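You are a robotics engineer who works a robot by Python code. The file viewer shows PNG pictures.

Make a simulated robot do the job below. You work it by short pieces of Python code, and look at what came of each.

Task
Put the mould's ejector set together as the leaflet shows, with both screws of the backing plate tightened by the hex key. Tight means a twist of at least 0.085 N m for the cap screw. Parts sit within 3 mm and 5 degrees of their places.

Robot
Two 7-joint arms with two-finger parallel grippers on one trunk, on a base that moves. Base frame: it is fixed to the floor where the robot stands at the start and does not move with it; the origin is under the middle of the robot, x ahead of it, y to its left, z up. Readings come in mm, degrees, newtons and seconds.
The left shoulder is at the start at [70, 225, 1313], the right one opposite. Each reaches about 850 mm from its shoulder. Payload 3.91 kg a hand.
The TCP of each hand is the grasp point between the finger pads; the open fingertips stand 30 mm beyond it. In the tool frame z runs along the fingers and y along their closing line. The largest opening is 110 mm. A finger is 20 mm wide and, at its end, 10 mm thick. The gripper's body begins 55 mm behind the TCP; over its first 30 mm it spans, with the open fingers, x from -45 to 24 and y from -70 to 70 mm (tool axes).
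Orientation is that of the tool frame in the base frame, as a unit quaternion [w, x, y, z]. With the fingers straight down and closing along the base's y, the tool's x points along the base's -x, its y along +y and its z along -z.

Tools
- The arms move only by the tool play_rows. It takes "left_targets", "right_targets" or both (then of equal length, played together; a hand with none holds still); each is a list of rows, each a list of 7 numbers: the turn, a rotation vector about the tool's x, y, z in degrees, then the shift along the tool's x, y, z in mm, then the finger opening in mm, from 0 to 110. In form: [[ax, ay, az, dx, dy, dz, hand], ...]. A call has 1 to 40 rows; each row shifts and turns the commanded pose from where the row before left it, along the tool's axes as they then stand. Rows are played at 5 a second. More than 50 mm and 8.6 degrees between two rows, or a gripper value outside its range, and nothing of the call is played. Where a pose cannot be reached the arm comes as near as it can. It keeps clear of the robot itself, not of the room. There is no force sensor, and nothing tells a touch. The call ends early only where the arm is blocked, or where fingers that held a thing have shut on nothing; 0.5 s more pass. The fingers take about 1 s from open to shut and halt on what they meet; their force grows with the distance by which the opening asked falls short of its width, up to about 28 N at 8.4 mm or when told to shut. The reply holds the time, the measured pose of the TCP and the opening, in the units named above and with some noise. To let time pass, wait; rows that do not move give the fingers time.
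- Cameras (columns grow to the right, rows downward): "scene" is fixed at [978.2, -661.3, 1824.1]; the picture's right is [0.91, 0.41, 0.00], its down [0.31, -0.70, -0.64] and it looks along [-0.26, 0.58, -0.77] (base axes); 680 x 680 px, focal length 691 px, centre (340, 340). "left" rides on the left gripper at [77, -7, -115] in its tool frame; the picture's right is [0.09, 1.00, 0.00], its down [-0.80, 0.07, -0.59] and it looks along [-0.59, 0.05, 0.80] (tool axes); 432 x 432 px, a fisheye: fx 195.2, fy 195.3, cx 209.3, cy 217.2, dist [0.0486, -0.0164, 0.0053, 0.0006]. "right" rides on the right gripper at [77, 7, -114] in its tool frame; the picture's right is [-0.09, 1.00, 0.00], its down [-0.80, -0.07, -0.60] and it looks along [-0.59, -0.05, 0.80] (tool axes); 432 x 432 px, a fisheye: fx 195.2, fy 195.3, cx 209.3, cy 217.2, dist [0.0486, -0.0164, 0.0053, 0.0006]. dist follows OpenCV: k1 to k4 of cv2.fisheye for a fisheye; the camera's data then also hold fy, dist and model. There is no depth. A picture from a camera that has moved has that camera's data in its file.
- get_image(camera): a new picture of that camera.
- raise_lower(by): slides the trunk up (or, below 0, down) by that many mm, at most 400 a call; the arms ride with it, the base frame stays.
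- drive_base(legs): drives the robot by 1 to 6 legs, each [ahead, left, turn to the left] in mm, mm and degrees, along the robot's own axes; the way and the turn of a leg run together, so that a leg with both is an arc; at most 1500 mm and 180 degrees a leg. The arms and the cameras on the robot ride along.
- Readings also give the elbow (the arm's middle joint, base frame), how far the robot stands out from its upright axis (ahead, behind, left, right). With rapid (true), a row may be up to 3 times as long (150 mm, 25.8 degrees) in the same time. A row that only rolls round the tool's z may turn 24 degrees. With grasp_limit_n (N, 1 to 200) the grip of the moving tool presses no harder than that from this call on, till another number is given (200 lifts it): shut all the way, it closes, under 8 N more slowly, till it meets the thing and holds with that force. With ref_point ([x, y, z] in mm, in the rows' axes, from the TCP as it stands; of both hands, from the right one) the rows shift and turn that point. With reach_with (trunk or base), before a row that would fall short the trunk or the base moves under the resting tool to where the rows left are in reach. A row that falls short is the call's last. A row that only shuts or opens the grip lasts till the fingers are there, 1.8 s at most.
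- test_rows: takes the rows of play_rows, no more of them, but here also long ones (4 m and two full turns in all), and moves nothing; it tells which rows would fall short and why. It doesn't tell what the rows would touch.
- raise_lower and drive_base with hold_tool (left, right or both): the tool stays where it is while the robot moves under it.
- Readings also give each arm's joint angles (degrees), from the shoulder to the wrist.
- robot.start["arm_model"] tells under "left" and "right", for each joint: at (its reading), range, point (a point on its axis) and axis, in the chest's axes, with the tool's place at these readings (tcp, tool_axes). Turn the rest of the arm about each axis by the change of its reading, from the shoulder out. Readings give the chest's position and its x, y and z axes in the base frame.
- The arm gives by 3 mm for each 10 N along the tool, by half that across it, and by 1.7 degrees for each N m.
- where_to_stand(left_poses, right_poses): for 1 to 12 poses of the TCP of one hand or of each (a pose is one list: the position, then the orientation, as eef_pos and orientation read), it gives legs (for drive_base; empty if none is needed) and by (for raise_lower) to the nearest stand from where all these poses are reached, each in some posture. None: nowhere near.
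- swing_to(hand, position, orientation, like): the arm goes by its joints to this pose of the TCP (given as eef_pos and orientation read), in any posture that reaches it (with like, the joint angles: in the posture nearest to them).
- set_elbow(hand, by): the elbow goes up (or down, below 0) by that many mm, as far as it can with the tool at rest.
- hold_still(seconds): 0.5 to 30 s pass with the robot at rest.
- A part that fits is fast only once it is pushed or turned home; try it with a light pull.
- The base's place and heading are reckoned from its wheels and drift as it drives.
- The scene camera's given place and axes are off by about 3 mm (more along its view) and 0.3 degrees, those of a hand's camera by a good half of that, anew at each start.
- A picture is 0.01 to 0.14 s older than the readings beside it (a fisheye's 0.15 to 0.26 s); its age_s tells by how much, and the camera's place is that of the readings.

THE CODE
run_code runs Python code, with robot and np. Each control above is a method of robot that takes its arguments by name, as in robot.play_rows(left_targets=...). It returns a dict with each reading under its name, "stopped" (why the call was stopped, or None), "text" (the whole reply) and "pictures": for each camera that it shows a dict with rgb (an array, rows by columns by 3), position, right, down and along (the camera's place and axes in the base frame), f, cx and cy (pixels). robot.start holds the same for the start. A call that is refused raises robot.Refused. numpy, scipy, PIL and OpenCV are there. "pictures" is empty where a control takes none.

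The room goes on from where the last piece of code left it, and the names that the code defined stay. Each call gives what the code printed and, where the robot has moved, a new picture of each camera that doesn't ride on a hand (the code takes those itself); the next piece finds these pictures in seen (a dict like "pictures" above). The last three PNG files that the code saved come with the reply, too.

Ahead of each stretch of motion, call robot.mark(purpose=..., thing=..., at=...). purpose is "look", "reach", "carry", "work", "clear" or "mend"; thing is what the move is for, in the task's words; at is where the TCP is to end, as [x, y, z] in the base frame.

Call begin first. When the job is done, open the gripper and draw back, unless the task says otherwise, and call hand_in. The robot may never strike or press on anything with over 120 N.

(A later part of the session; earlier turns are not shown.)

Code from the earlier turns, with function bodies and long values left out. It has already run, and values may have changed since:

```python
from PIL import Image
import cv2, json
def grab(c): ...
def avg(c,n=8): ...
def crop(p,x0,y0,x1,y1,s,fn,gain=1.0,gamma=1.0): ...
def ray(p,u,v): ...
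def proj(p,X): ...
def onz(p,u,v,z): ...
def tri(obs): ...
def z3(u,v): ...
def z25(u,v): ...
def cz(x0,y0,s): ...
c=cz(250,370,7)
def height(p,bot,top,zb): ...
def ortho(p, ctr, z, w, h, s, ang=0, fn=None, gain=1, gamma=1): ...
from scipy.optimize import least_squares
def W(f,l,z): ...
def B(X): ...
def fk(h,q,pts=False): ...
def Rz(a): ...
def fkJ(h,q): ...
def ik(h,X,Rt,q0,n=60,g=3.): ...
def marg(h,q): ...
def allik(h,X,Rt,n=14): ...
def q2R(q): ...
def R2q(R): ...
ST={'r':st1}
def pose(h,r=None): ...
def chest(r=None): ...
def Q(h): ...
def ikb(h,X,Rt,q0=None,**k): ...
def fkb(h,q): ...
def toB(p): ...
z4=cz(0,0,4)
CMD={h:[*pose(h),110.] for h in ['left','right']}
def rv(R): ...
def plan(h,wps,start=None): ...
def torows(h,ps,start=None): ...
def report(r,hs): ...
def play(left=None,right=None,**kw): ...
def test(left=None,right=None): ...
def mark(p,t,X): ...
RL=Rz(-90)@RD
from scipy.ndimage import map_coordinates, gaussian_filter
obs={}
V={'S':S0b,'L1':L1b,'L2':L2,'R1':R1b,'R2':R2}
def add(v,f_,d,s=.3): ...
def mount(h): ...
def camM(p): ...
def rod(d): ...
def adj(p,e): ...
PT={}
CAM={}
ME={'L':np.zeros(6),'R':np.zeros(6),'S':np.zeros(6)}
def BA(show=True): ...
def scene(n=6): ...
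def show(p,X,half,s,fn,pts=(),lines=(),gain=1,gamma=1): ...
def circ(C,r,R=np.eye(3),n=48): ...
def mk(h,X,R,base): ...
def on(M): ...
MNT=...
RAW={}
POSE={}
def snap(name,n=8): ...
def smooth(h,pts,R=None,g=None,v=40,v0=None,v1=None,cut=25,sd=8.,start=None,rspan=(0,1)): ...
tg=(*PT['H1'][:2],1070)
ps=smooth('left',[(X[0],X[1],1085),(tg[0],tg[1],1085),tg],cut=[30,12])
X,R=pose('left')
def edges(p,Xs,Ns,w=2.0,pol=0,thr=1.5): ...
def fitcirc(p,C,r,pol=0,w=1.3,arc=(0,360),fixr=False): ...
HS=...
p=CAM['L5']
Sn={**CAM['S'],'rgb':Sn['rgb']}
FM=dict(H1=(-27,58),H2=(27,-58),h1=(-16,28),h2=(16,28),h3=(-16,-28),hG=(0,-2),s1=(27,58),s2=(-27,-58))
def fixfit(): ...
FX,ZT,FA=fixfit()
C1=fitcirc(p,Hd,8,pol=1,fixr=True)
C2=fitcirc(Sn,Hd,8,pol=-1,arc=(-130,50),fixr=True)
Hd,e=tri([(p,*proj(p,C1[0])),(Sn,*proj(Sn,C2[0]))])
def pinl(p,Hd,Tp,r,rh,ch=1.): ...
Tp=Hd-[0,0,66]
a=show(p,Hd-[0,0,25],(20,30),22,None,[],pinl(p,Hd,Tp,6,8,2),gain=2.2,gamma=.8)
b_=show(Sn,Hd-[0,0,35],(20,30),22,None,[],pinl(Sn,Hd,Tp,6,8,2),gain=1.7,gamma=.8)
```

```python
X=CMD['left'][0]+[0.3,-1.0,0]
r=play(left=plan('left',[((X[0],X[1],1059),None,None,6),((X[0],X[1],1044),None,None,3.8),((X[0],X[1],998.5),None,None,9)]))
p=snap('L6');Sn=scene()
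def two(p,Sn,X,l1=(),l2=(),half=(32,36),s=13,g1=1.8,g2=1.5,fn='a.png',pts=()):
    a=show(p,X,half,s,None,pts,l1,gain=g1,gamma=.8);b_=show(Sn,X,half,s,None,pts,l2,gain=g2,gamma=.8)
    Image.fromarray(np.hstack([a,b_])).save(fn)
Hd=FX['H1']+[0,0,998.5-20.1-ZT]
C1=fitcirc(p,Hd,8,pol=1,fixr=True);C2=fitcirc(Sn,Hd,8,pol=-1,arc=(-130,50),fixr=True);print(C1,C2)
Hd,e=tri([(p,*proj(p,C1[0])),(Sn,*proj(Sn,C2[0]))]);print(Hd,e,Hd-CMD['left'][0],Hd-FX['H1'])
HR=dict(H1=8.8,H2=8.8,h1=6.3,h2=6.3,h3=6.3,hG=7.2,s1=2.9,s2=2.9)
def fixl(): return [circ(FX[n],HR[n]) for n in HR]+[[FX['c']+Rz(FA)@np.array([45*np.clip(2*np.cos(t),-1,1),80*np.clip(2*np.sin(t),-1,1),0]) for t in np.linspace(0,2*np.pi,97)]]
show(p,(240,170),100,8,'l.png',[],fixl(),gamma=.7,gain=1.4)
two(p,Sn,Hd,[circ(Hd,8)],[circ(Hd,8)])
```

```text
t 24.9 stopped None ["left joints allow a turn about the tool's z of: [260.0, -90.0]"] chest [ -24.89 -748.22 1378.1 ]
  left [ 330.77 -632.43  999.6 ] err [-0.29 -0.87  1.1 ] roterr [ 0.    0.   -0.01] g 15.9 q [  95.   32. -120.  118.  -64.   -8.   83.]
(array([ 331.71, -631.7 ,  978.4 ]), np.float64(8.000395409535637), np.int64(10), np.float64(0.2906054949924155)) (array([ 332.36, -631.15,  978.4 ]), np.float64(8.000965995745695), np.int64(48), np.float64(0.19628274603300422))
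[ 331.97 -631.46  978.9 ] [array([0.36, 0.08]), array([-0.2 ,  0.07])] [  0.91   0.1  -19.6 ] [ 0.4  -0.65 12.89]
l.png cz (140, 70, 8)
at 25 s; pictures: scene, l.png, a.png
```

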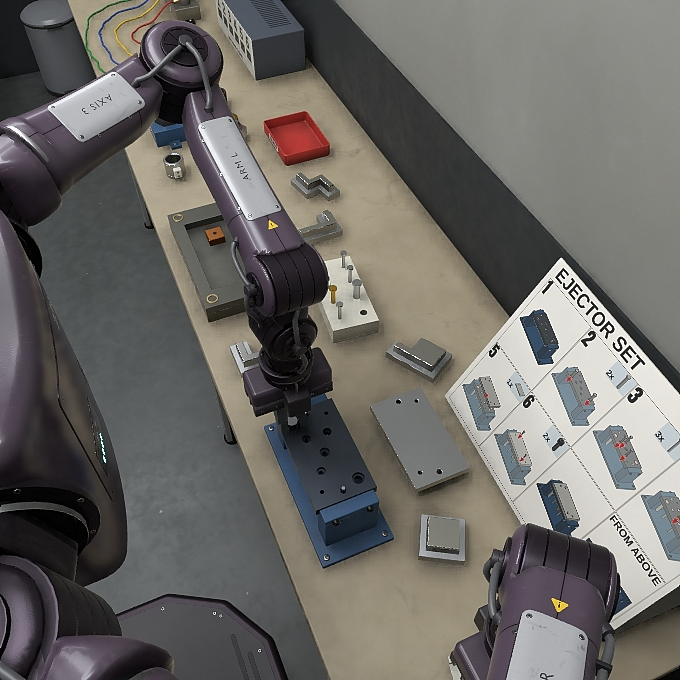

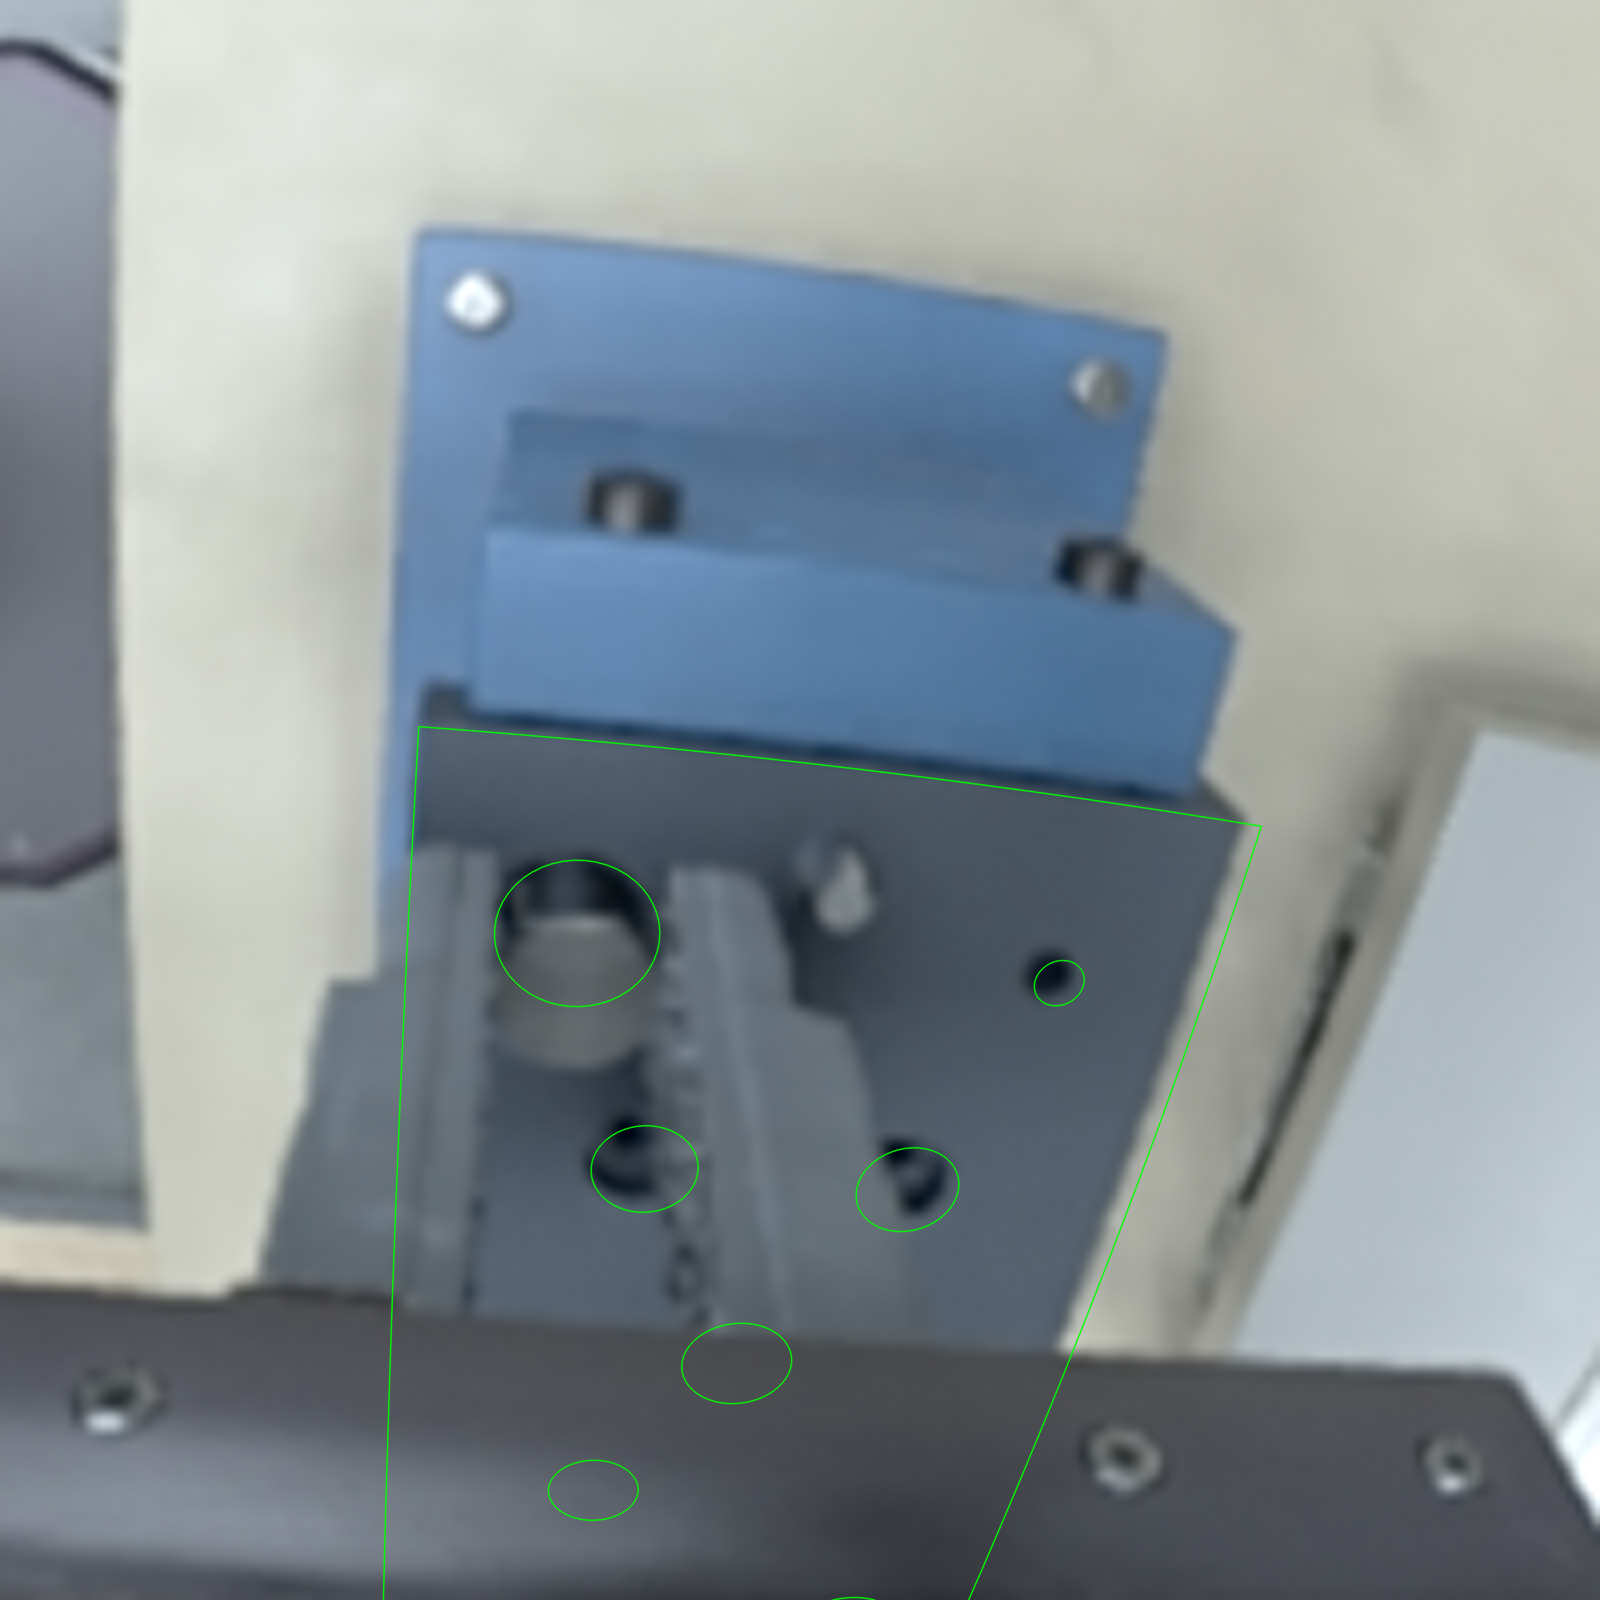

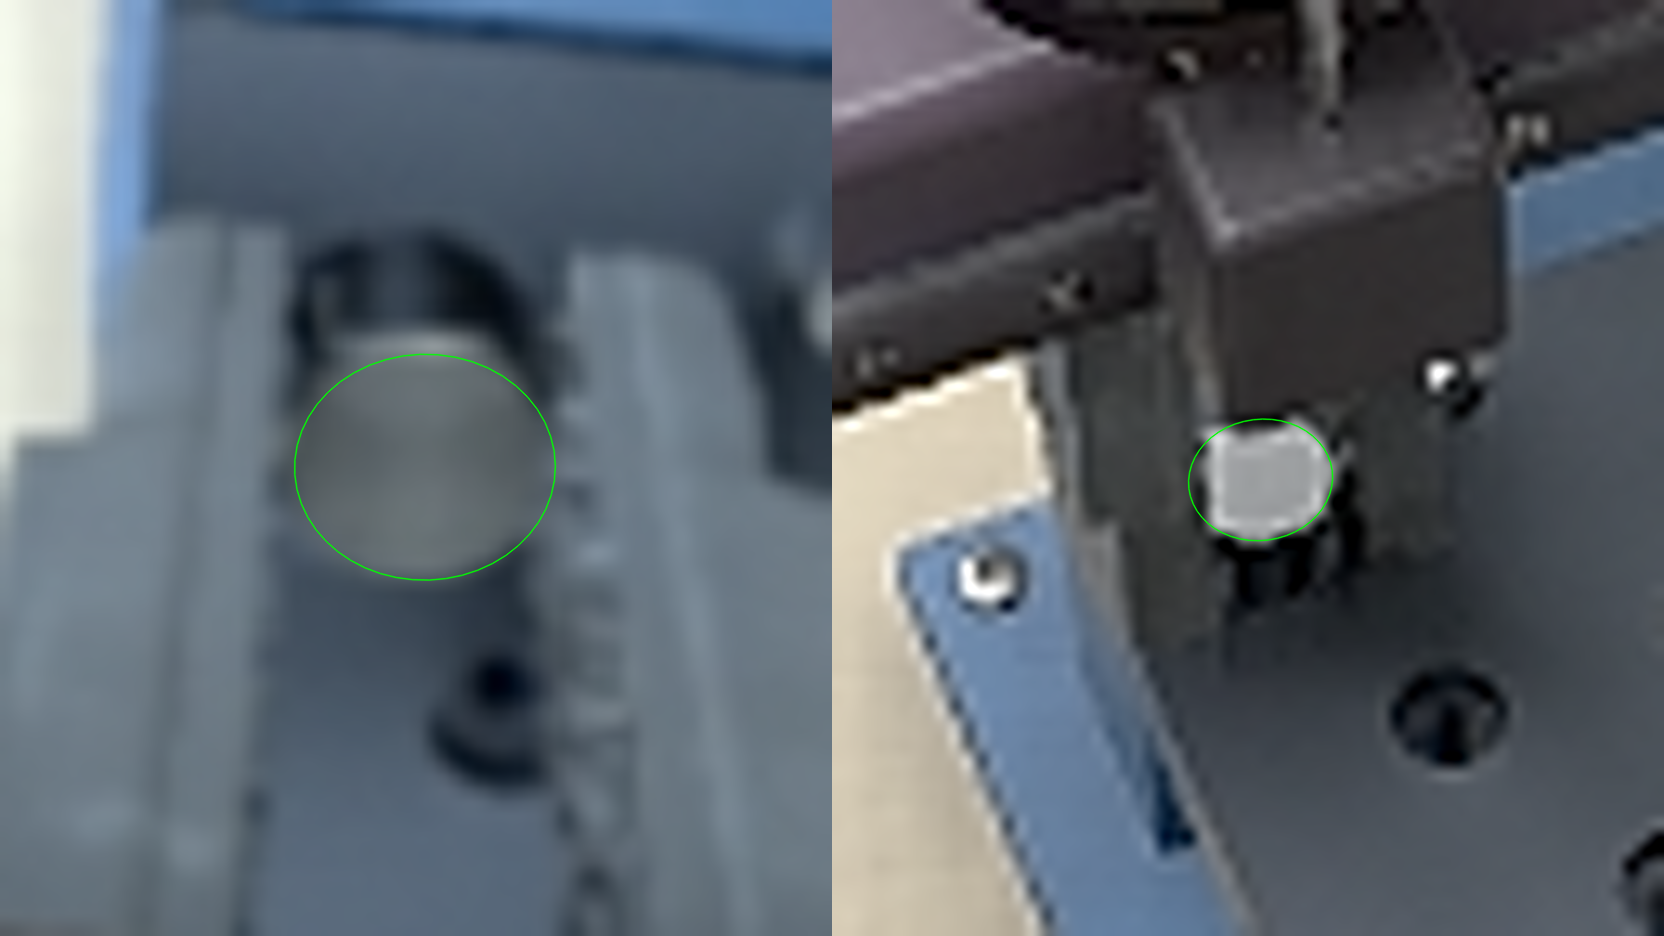

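```python
add('L6',cz(140,70,8),dict(b1=(477,303),b2=(1103,389),s1=(1051,975),d1=(843,908),h1=(638,1161)),.2)
BA();FX,ZT,FA=fixfit()
def withg(ps,fn): return [(X,R,fn(X,i)) for i,(X,R,g) in enumerate(ps)]
X=CMD['left'][0];tg=np.r_[PT['T2'][:2],990]
mark('clear','thick pin',(X[0],X[1],1030))
r=play(left=plan('left',[(None,None,20,1)]))
mark('reach','thick pin',(*tg[:2],973))
ps=withg(smooth('left',[(X[0],X[1],1035),(tg[0],tg[1],1025),tg],cut=18),lambda P_,i:20 if i<2 else 30)
r=play(left=ps)
p=snap('L7');Sn=scene()
X,R=CMD['left'][:2]
def fingl(h):
    X,R=CMD[h][:2];g=ST['r'][h+'_grip_width']+1.6
    return [[X+R@np.array([x_,sg*g/2,z_]) for x_,z_ in [(10,0),(10,30),(-10,30),(-10,0)]] for sg in (-1,1)]
show(p,(210,150),100,6,'l.png',[PT[n] for n in PT],fingl('left'))
show(Sn,FX['c'],60,8,'s.png',gamma=.7);
```

```text
cost 49.16055163573532 150 {'L': array([-1.06, -0.51, -1.42, -0.17, -0.09, -0.11]), 'R': array([-0.48,  0.04,  0.96, -0.15,  0.15, -0.03]), 'S': array([-0.73, -3.04,  3.42,  0.1 ,  0.11,  0.23])}
L1 [-0.1   0.23 -0.36 -0.07 -0.05  0.03] rms 0.32
L2 [ 0.97  0.34 -0.27 -0.08  0.05  0.01] rms 0.17
R1 [-0.08  0.01  0.15 -0.04  0.04 -0.01] rms 0.25
L3 [-0.41  0.35  0.15 -0.03 -0.04 -0.07] rms 0.06
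L4 [-0.43 -0.67  0.87  0.07  0.02  0.05] rms 0.11
L5 [-0.26 -1.2   0.26  0.04 -0.01 -0.01] rms 0.11
L6 [ 0.23  0.5  -0.85  0.03  0.   -0.04] rms 0.1
{'G': [502.0, -383.7, 948.5], 'H1': [331.4, -630.7, 964.8], 'H2': [385.0, -747.6, 964.7], 'T1': [541.3, -428.6, 948.8], 'T2': [545.8, -388.3, 948.7], 'b1': [313.4, -573.6, 885.9], 'b2': [403.6, -573.9, 885.9], 'b3': [312.0, -804.6, 885.9], 'b4': [402.0, -805.2, 885.9], 'd1': [358.2, -620.9, 974.0], 'd2': [358.1, -757.1, 973.3], 'g3': [305.3, -294.6, 918.1], 'g4': [445.2, -295.1, 918.1], 'h1': [342.3, -660.9, 964.7], 'h2': [374.6, -661.0, 964.8], 'h3': [342.0, -717.1, 964.8], 'hG': [358.3, -691.0, 964.7], 'o': [360.4, -123.7, 913.4], 'r1': [493.6, -277.1, 912.0], 'r2': [577.8, -286.4, 912.0], 'r3': [559.1, -455.7, 912.1], 'r4': [474.7, -446.5, 912.1], 's1': [385.6, -630.9, 964.7], 's2': [330.8, -747.1, 964.8], 'sc1': [511.1, -304.3, 935.2], 'sc2': [506.6, -343.6, 935.2], 't1': [497.7, -423.3, 949.2], 't3': [550.2, -348.6, 949.2], 't4': [554.7, -309.2, 949.2]}
fix [ 358.23 -689.05   -0.31] 0.17398497349151193
t 26.0 stopped None ["left joints allow a turn about the tool's z of: [260.0, -90.0]"] chest [ -24.95 -748.14 1378.  ]
  left [ 330.85 -632.22  998.8 ] err [-0.21 -0.67  0.3 ] roterr [0.11 0.04 0.03] g 23.7 q [  95.   32. -120.  118.  -64.   -8.   83.]
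t 29.2 stopped None ["left joints allow a turn about the tool's z of: [210.0, -160.0]"] chest [ -23.14 -747.16 1376.1 ]
  left [ 547.42 -388.7   989.  ] err [ 1.66 -0.37 -1.  ] roterr [ 0.07  0.15 -0.12] g 29.8 q [  94.   39. -127.   63.  -60.   18.   28.]
l.png cz (110, 50, 6)
s.png cz (264, 390, 8)
at 29 s; pictures: scene, l.png, s.png
```

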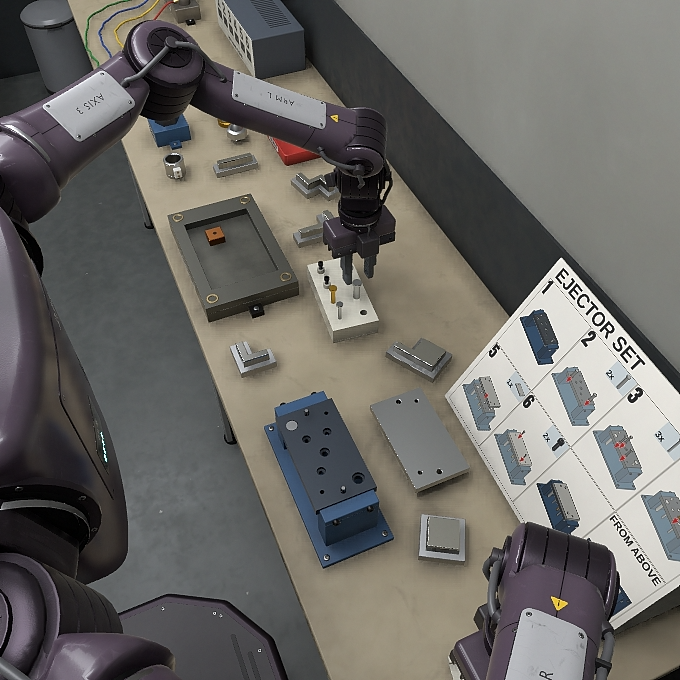

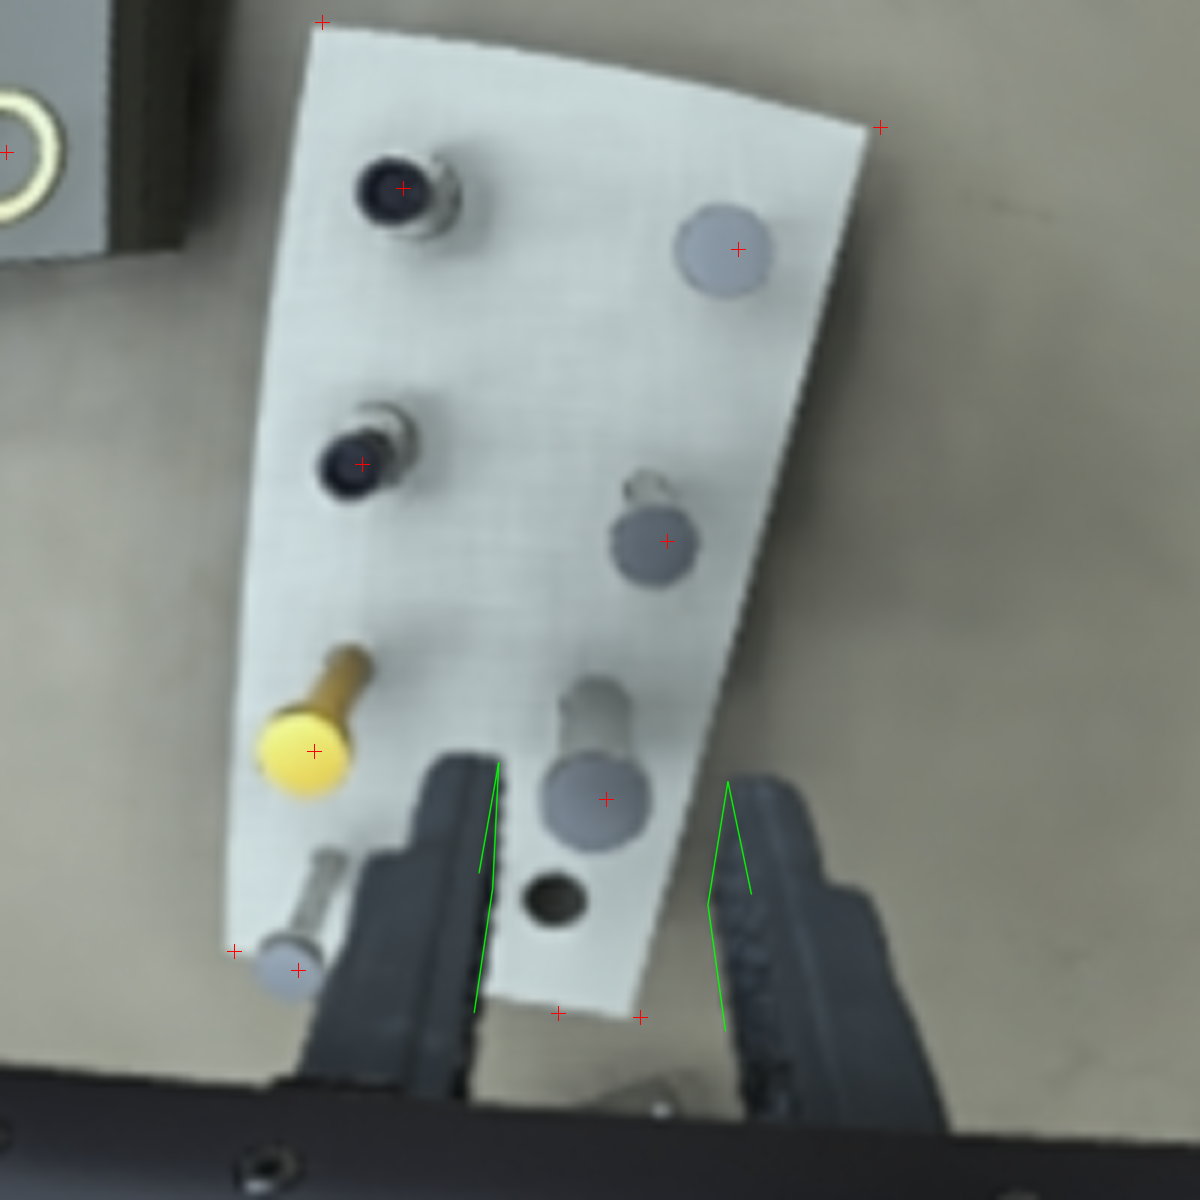

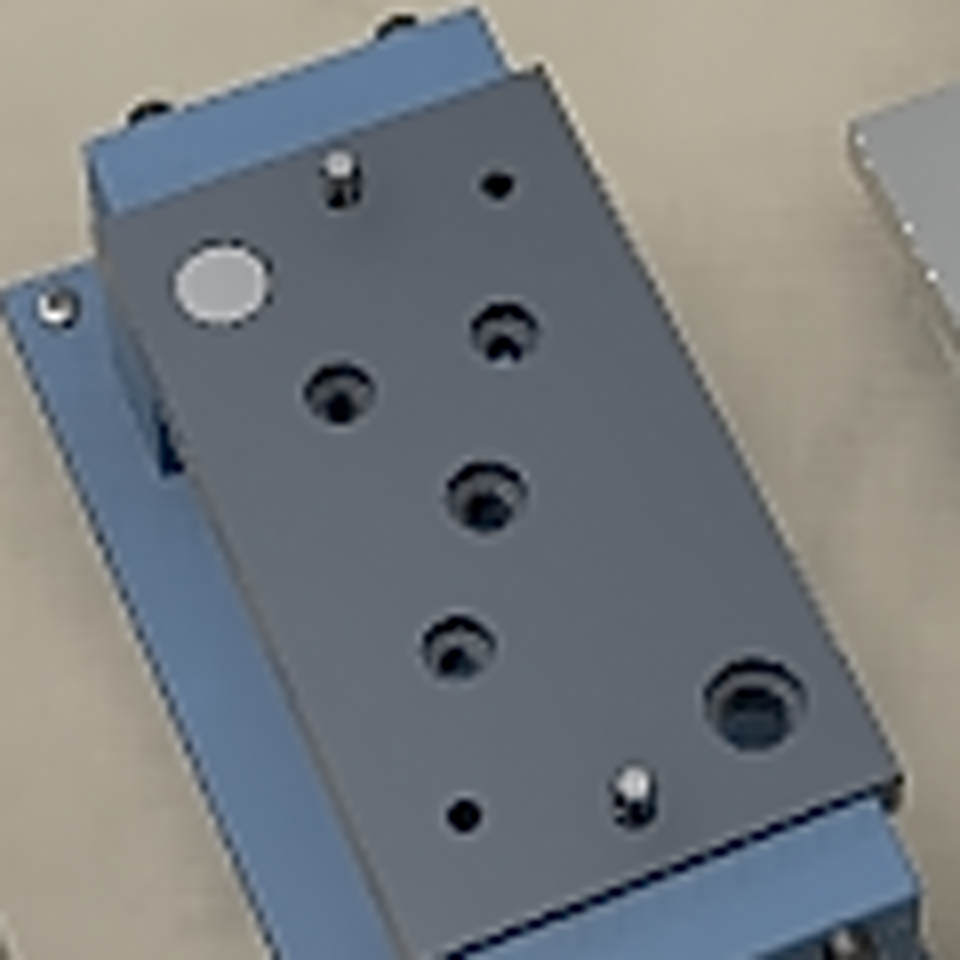

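```python
def camat(h,X,R,base): return adj(mk(h,X,R,base),ME[h[0].upper()])
def gmask(h,g,extra=()):
    p=camat(h,np.zeros(3),np.eye(3),V['L2']);m=np.zeros((432,432),np.uint8)
    def box(x0,x1,y0,y1,z0,z1):
        P_=np.array([[x,y,z] for x in np.linspace(x0,x1,3) for y in np.linspace(y0,y1,5) for z in np.linspace(z0,z1,3)])
        cv2.fillConvexPoly(m,cv2.convexHull(np.round(proj(p,P_)).astype(np.int32)),1)
    for s in (-1,1):
        box(-10,10,s*g/2,s*(g/2+11),0,31);box(-11,11,s*g/2,s*(g/2+16),-55,8)
    box(-45,24,-72,72,-110,-55)
    for e in extra: box(*e)
    yy,xx=np.mgrid[:432,:432];m[np.hypot(xx-209,yy-217)>215]=1
    return cv2.dilate(m,np.ones((7,7),np.uint8))
def mline(A,B_,out,pol=0,step=3):
    n=max(2,int(np.linalg.norm(B_-A)/step));t=np.linspace(.04,.96,n)[:,None];T_=(B_-A)/np.linalg.norm(B_-A)
    return (A+(B_-A)*t,np.tile(T_,(n,1)),np.tile(out,(n,1)),pol)
def mcirc(C,r,pol=0,arc=(0,360),n=20):
    a=np.radians(np.linspace(*arc,n,endpoint=False));O_=np.c_[np.cos(a),np.sin(a),0*a];return (C+r*O_,np.c_[-np.sin(a),np.cos(a),0*a],O_,pol)
def mpoly(cs,pol=0):
    c0=np.mean(cs,0);o=[]
    for i in range(len(cs)):
        A,B_=cs[i],cs[(i+1)%len(cs)];n=(A+B_)/2-c0;o.append(mline(A,B_,n/np.linalg.norm(n),pol if np.isscalar(pol) else pol[i]))
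    return o
def pnp(h,name,model,extra=(),g=None,ws=(3,1.5,1.)):
    X0,R0_=POSE[name];base=RAW[name];m=gmask(h,ST['r'][h+'_grip_width'] if g is None else g,extra);x=np.zeros(6)
    cam=lambda x:camat(h,X0+x[:3],rod(x[3:])@R0_,base)
    for w in ws:
        p=cam(x);A=[];U=[];N=[]
        for pol in (-1,0,1):
            mm=[e for e in model if e[3]==pol]
            if not mm: continue
            Xs,T_,O_=[np.vstack([e[i] for e in mm]) for i in range(3)]
            u,n,st=edges(p,Xs,(T_,O_),w,pol,2.);ui=np.round(u).astype(int);ok=(st>0)&(ui>1).all(1)&(ui<430).all(1);ui=np.clip(ui,0,431);ok&=m[ui[:,1],ui[:,0]]==0
            A.append(Xs[ok]);U.append(u[ok]);N.append(n[ok])
        A,U,N=map(np.vstack,(A,U,N))
        s=least_squares(lambda x:np.r_[np.sum((proj(cam(x),A)-U)*N,1)/.6,x/np.r_[[.8]*3,[.12]*3]],x,loss='soft_l1',f_scale=.6);x=s.x
    print('pnp',name,x,len(A),'rms',(np.median(abs(s.fun[:-6]))*.9).round(2))
    CAM[name]=cam(x);return cam(x),X0+x[:3],rod(x[3:])@R0_
add('L7',cz(110,50,6),dict(T2=(596,803),t3=(654,545),t4=(724,251),G=(303,755),sc1=(392,190),r1=(313,23),r2=(870,126),r3=(632,1018),r4=(226,954)),.2)
BA(False);FX,ZT,FA=fixfit()
def rackm(): return mpoly([PT[n] for n in ['r1','r2','r3','r4']],-1)
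p,Xe,Re=pnp('left','L7',rackm())
C=fitcirc(p,PT['T2'],8,pol=1,fixr=True);print(C,PT['T2'],Xe)
d=C[0]-Xe;print('corr',d)
X=CMD['left'][0]+[d[0],d[1],0]
assert np.linalg.norm(d[:2])<3
r=play(left=plan('left',[((X[0],X[1],972),RL,30,9),(None,None,0,1)]))
snap('L8');p,Xe,Re=pnp('left','L8',rackm());print('pin in hand',PT['T2']-Xe,fitcirc(p,PT['T2'],8,pol=1,fixr=True))
tg=(*FX['H2'][:2],1068)
mark('carry','thick pin',(*tg[:2],997))
r=play(left=smooth('left',[(X[0],X[1],1085),(tg[0],tg[1],1088),tg],cut=[30,12]))
snap('L9');Sn=scene()
def fxp(f,l,dz=0): return FX['c']+Rz(FA)@np.array([f,l,dz],float)
def fixm(skip=()):
    return mpoly([fxp(-45,80),fxp(45,80),fxp(45,-80),fxp(-45,-80)],[-1,1,1,1])+[mcirc(FX[n],HR[n],1,(170,370) if n[0]!='s' else (0,360)) for n in HR if n not in skip]
p,Xe,Re=pnp('left','L9',fixm(['H1']),[(-8,8,-8,8,20,95)])
show(p,(200,130),100,8,'l.png',[],fixl(),gamma=.7,gain=1.4)
Hd=Xe+[0,0,-23];Tp=Hd-[0,0,70]
two(p,Sn,Hd-[0,0,35],pinl(p,Hd,Tp,5.5,8,2),pinl(Sn,Hd,Tp,5.5,8,2),half=(22,32),s=20)
```

```text
cost 52.64543976664481 168 {'L': array([-1.1 , -0.41, -1.42, -0.15, -0.07, -0.15]), 'R': array([-0.36,  0.07,  1.04, -0.16,  0.18, -0.04]), 'S': array([-0.35, -2.89,  4.17,  0.12,  0.07,  0.21])}
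fix [ 358.24 -688.88   -0.27] 0.14688921561566276
pnp L7 [1.41 0.56 0.6  0.01 0.   0.13] 150 rms 0.15
(array([ 545.54, -388.46,  949.26]), np.float64(8.371288844035435), np.int64(48), np.float64(1.6227890114013992)) [ 545.31 -388.41  949.26] [ 547.16 -387.78  990.6 ]
corr [ -1.63  -0.68 -41.34]
t 32.1 stopped None ["left joints allow a turn about the tool's z of: [210.0, -160.0]"] chest [ -23.34 -746.65 1375.7 ]
  left [ 545.54 -389.62  971.4 ] err [ 1.41 -0.6  -0.6 ] roterr [-0.11 -0.04 -0.01] g 15.9 q [  90.   40. -122.   62.  -60.   14.   26.]
pnp L8 [ 1.13  0.32  0.2  -0.02  0.    0.05] 127 rms 0.15
pin in hand [  0.05   0.29 -22.94] (array([ 545.57, -388.45,  949.26]), np.float64(8.003045742021346), np.int64(27), np.float64(0.3439120872794926))
t 36.4 stopped None ["left joints allow a turn about the tool's z of: [280.0, -80.0]"] chest [ -24.02 -749.6  1376.7 ]
  left [ 385.69 -746.8  1066.9 ] err [ 0.73  0.2  -1.1 ] roterr [-0.04  0.11 -0.01] g 15.9 q [ 103.   11. -113.  102.  -67.    8.   90.]
pnp L9 [ 0.63  1.02 -1.96 -0.15  0.01  0.02] 210 rms 0.29
l.png cz (100, 30, 8)
at 36 s; pictures: scene, l.png, a.png
```

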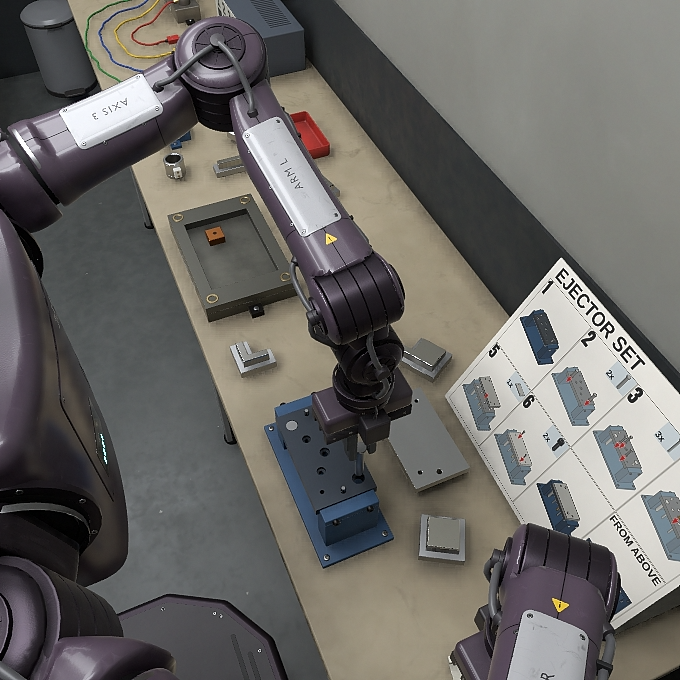

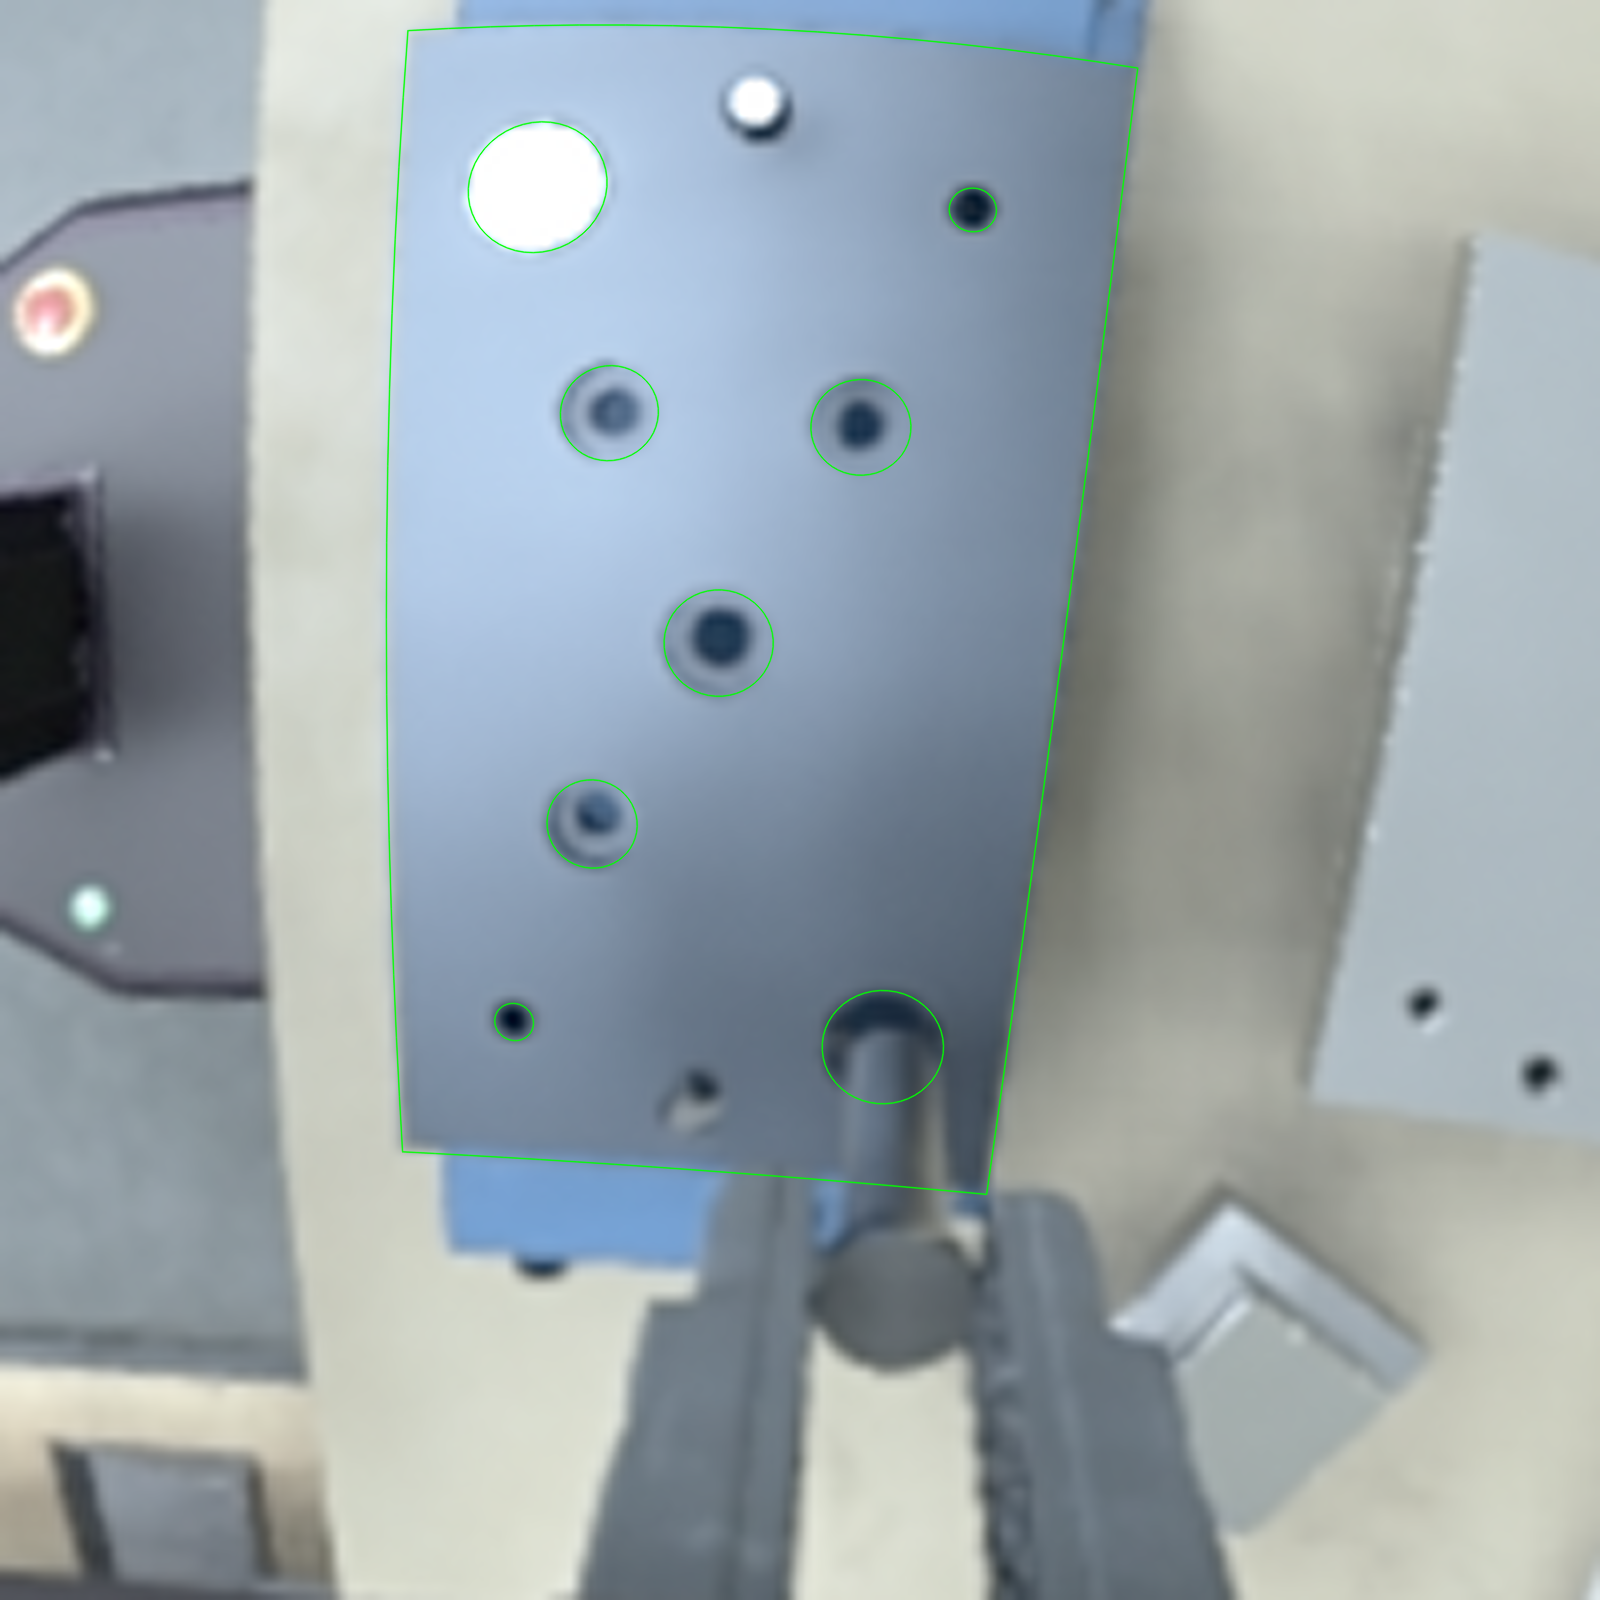

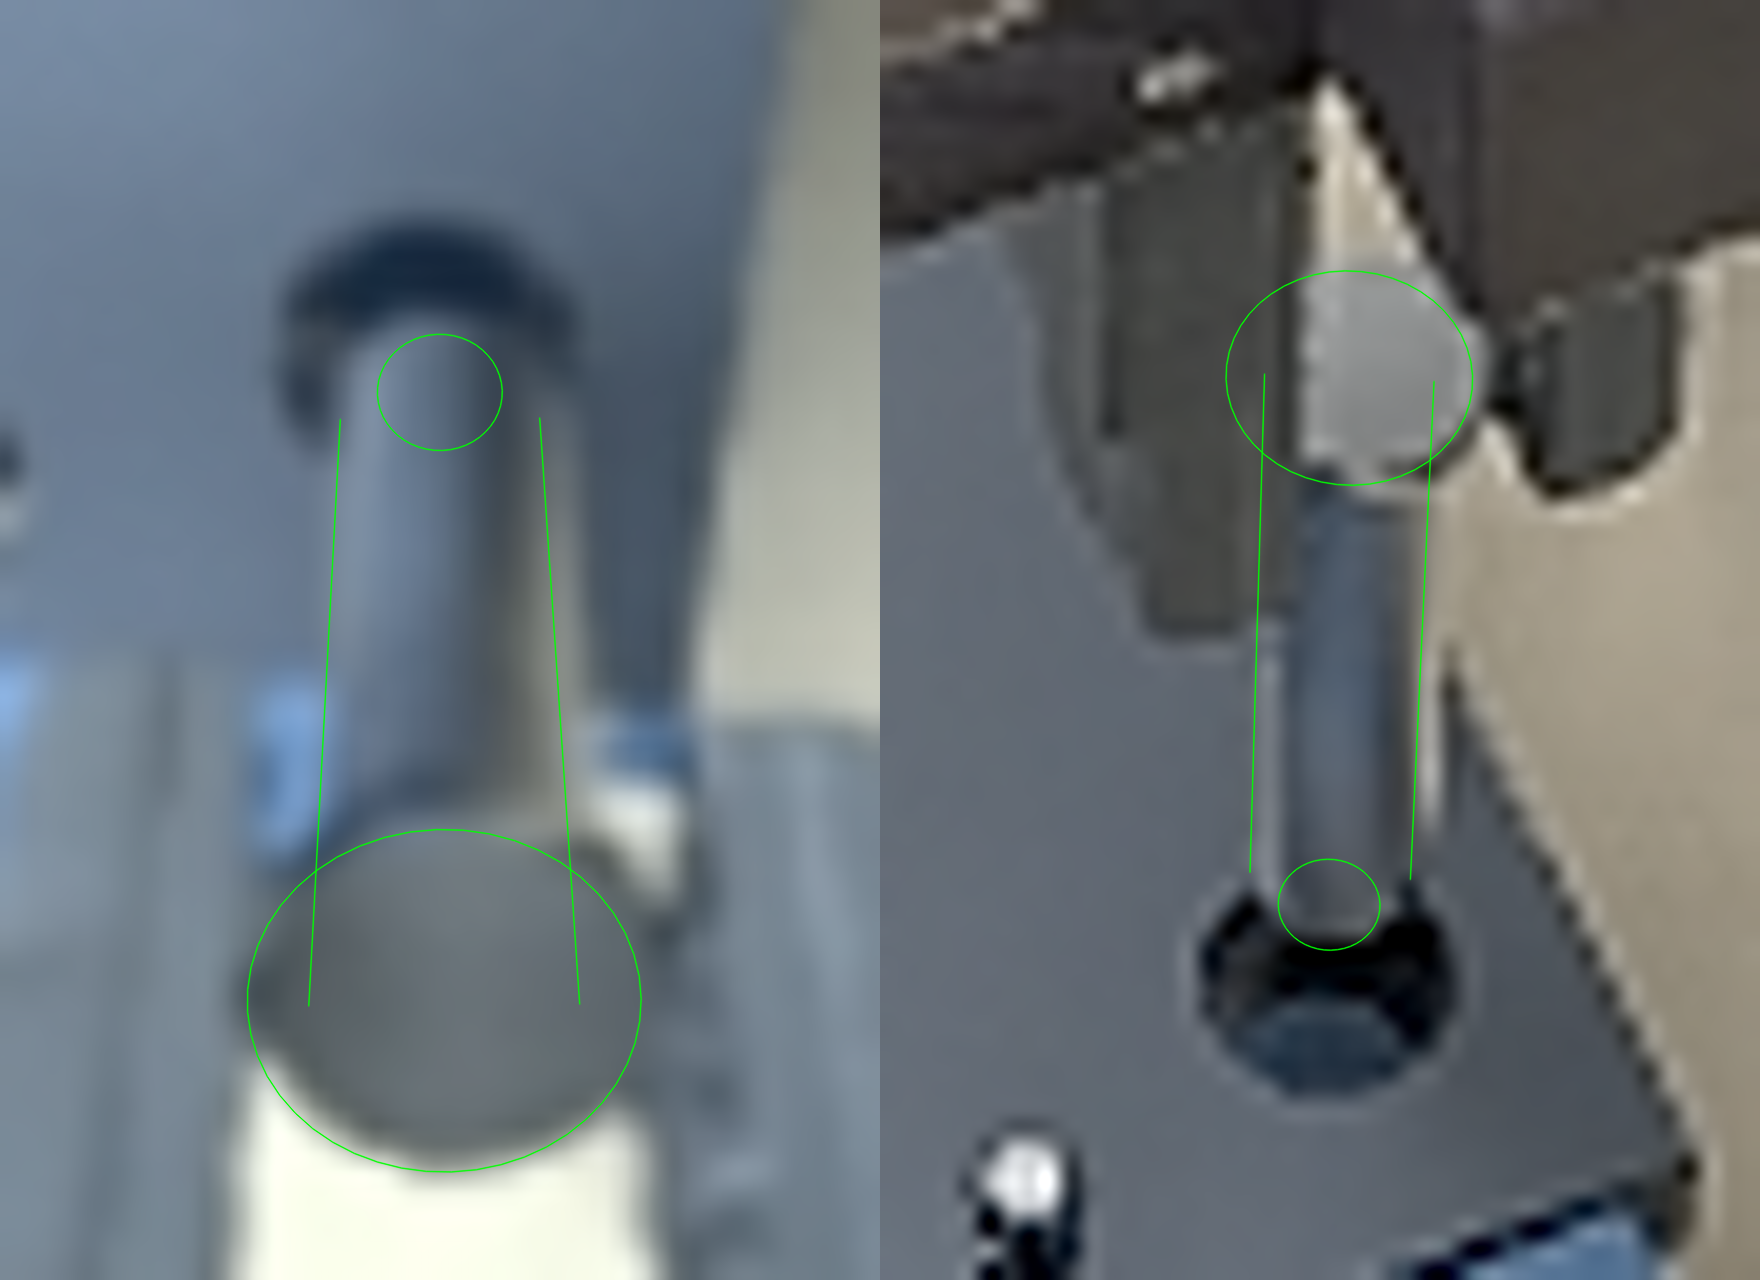

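```python
for n,r_,pol in [('s1',2.9,1),('s2',2.9,1),('H1',8,-1)]:
    C=fitcirc(p,FX[n],r_,pol);print(n,C[0]-FX[n],C[1:]);obs[('L9',n)]=(*proj(p,C[0]),.15 if n!='H1' else .4)
add('L9',cz(100,30,8),dict(d1=(755,100)),.2)
X=CMD['left'][0]+[-1.0,-1.5,0]
r=play(left=plan('left',[((X[0],X[1],1062),None,None,3),((X[0],X[1],1047),None,None,3.8),((X[0],X[1],998.5),None,None,9)]))
snap('L10');Sn=scene()
p,Xe,Re=pnp('left','L10',fixm(['H1','H2']),[(-8,8,-8,8,20,35)])
print(Xe-FX['H2'])
Hd=Xe+[0,0,-23]
show(p,(200,130),100,8,'l.png',[],fixl(),gamma=.7,gain=1.2)
two(p,Sn,Hd,[circ(Hd,8)],[circ(Hd,8)])
```

```text
s1 [-0.15  0.18  0.  ] (np.float64(2.7901905127138877), np.int64(48), np.float64(0.07410310438234854))
s2 [-0.15  0.37  0.  ] (np.float64(2.521081564503244), np.int64(48), np.float64(0.10470513686847117))
H1 [-0.24  0.04  0.  ] (np.float64(8.334088253244735), np.int64(48), np.float64(0.13768183550342872))
t 39.3 stopped None ["left joints allow a turn about the tool's z of: [280.0, -90.0]"] chest [ -24.25 -748.31 1376.9 ]
  left [ 384.23 -748.02  999.4 ] err [0.27 0.49 0.9 ] roterr [-0.04  0.11 -0.01] g 15.9 q [  96.    8. -119.   97.  -62.    3.   88.]
pnp L10 [ 0.96  1.7   2.22 -0.08  0.18 -0.  ] 214 rms 0.17
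[-0.04  0.2  35.67]
l.png cz (100, 30, 8)
at 39 s; pictures: scene, l.png, a.png
```

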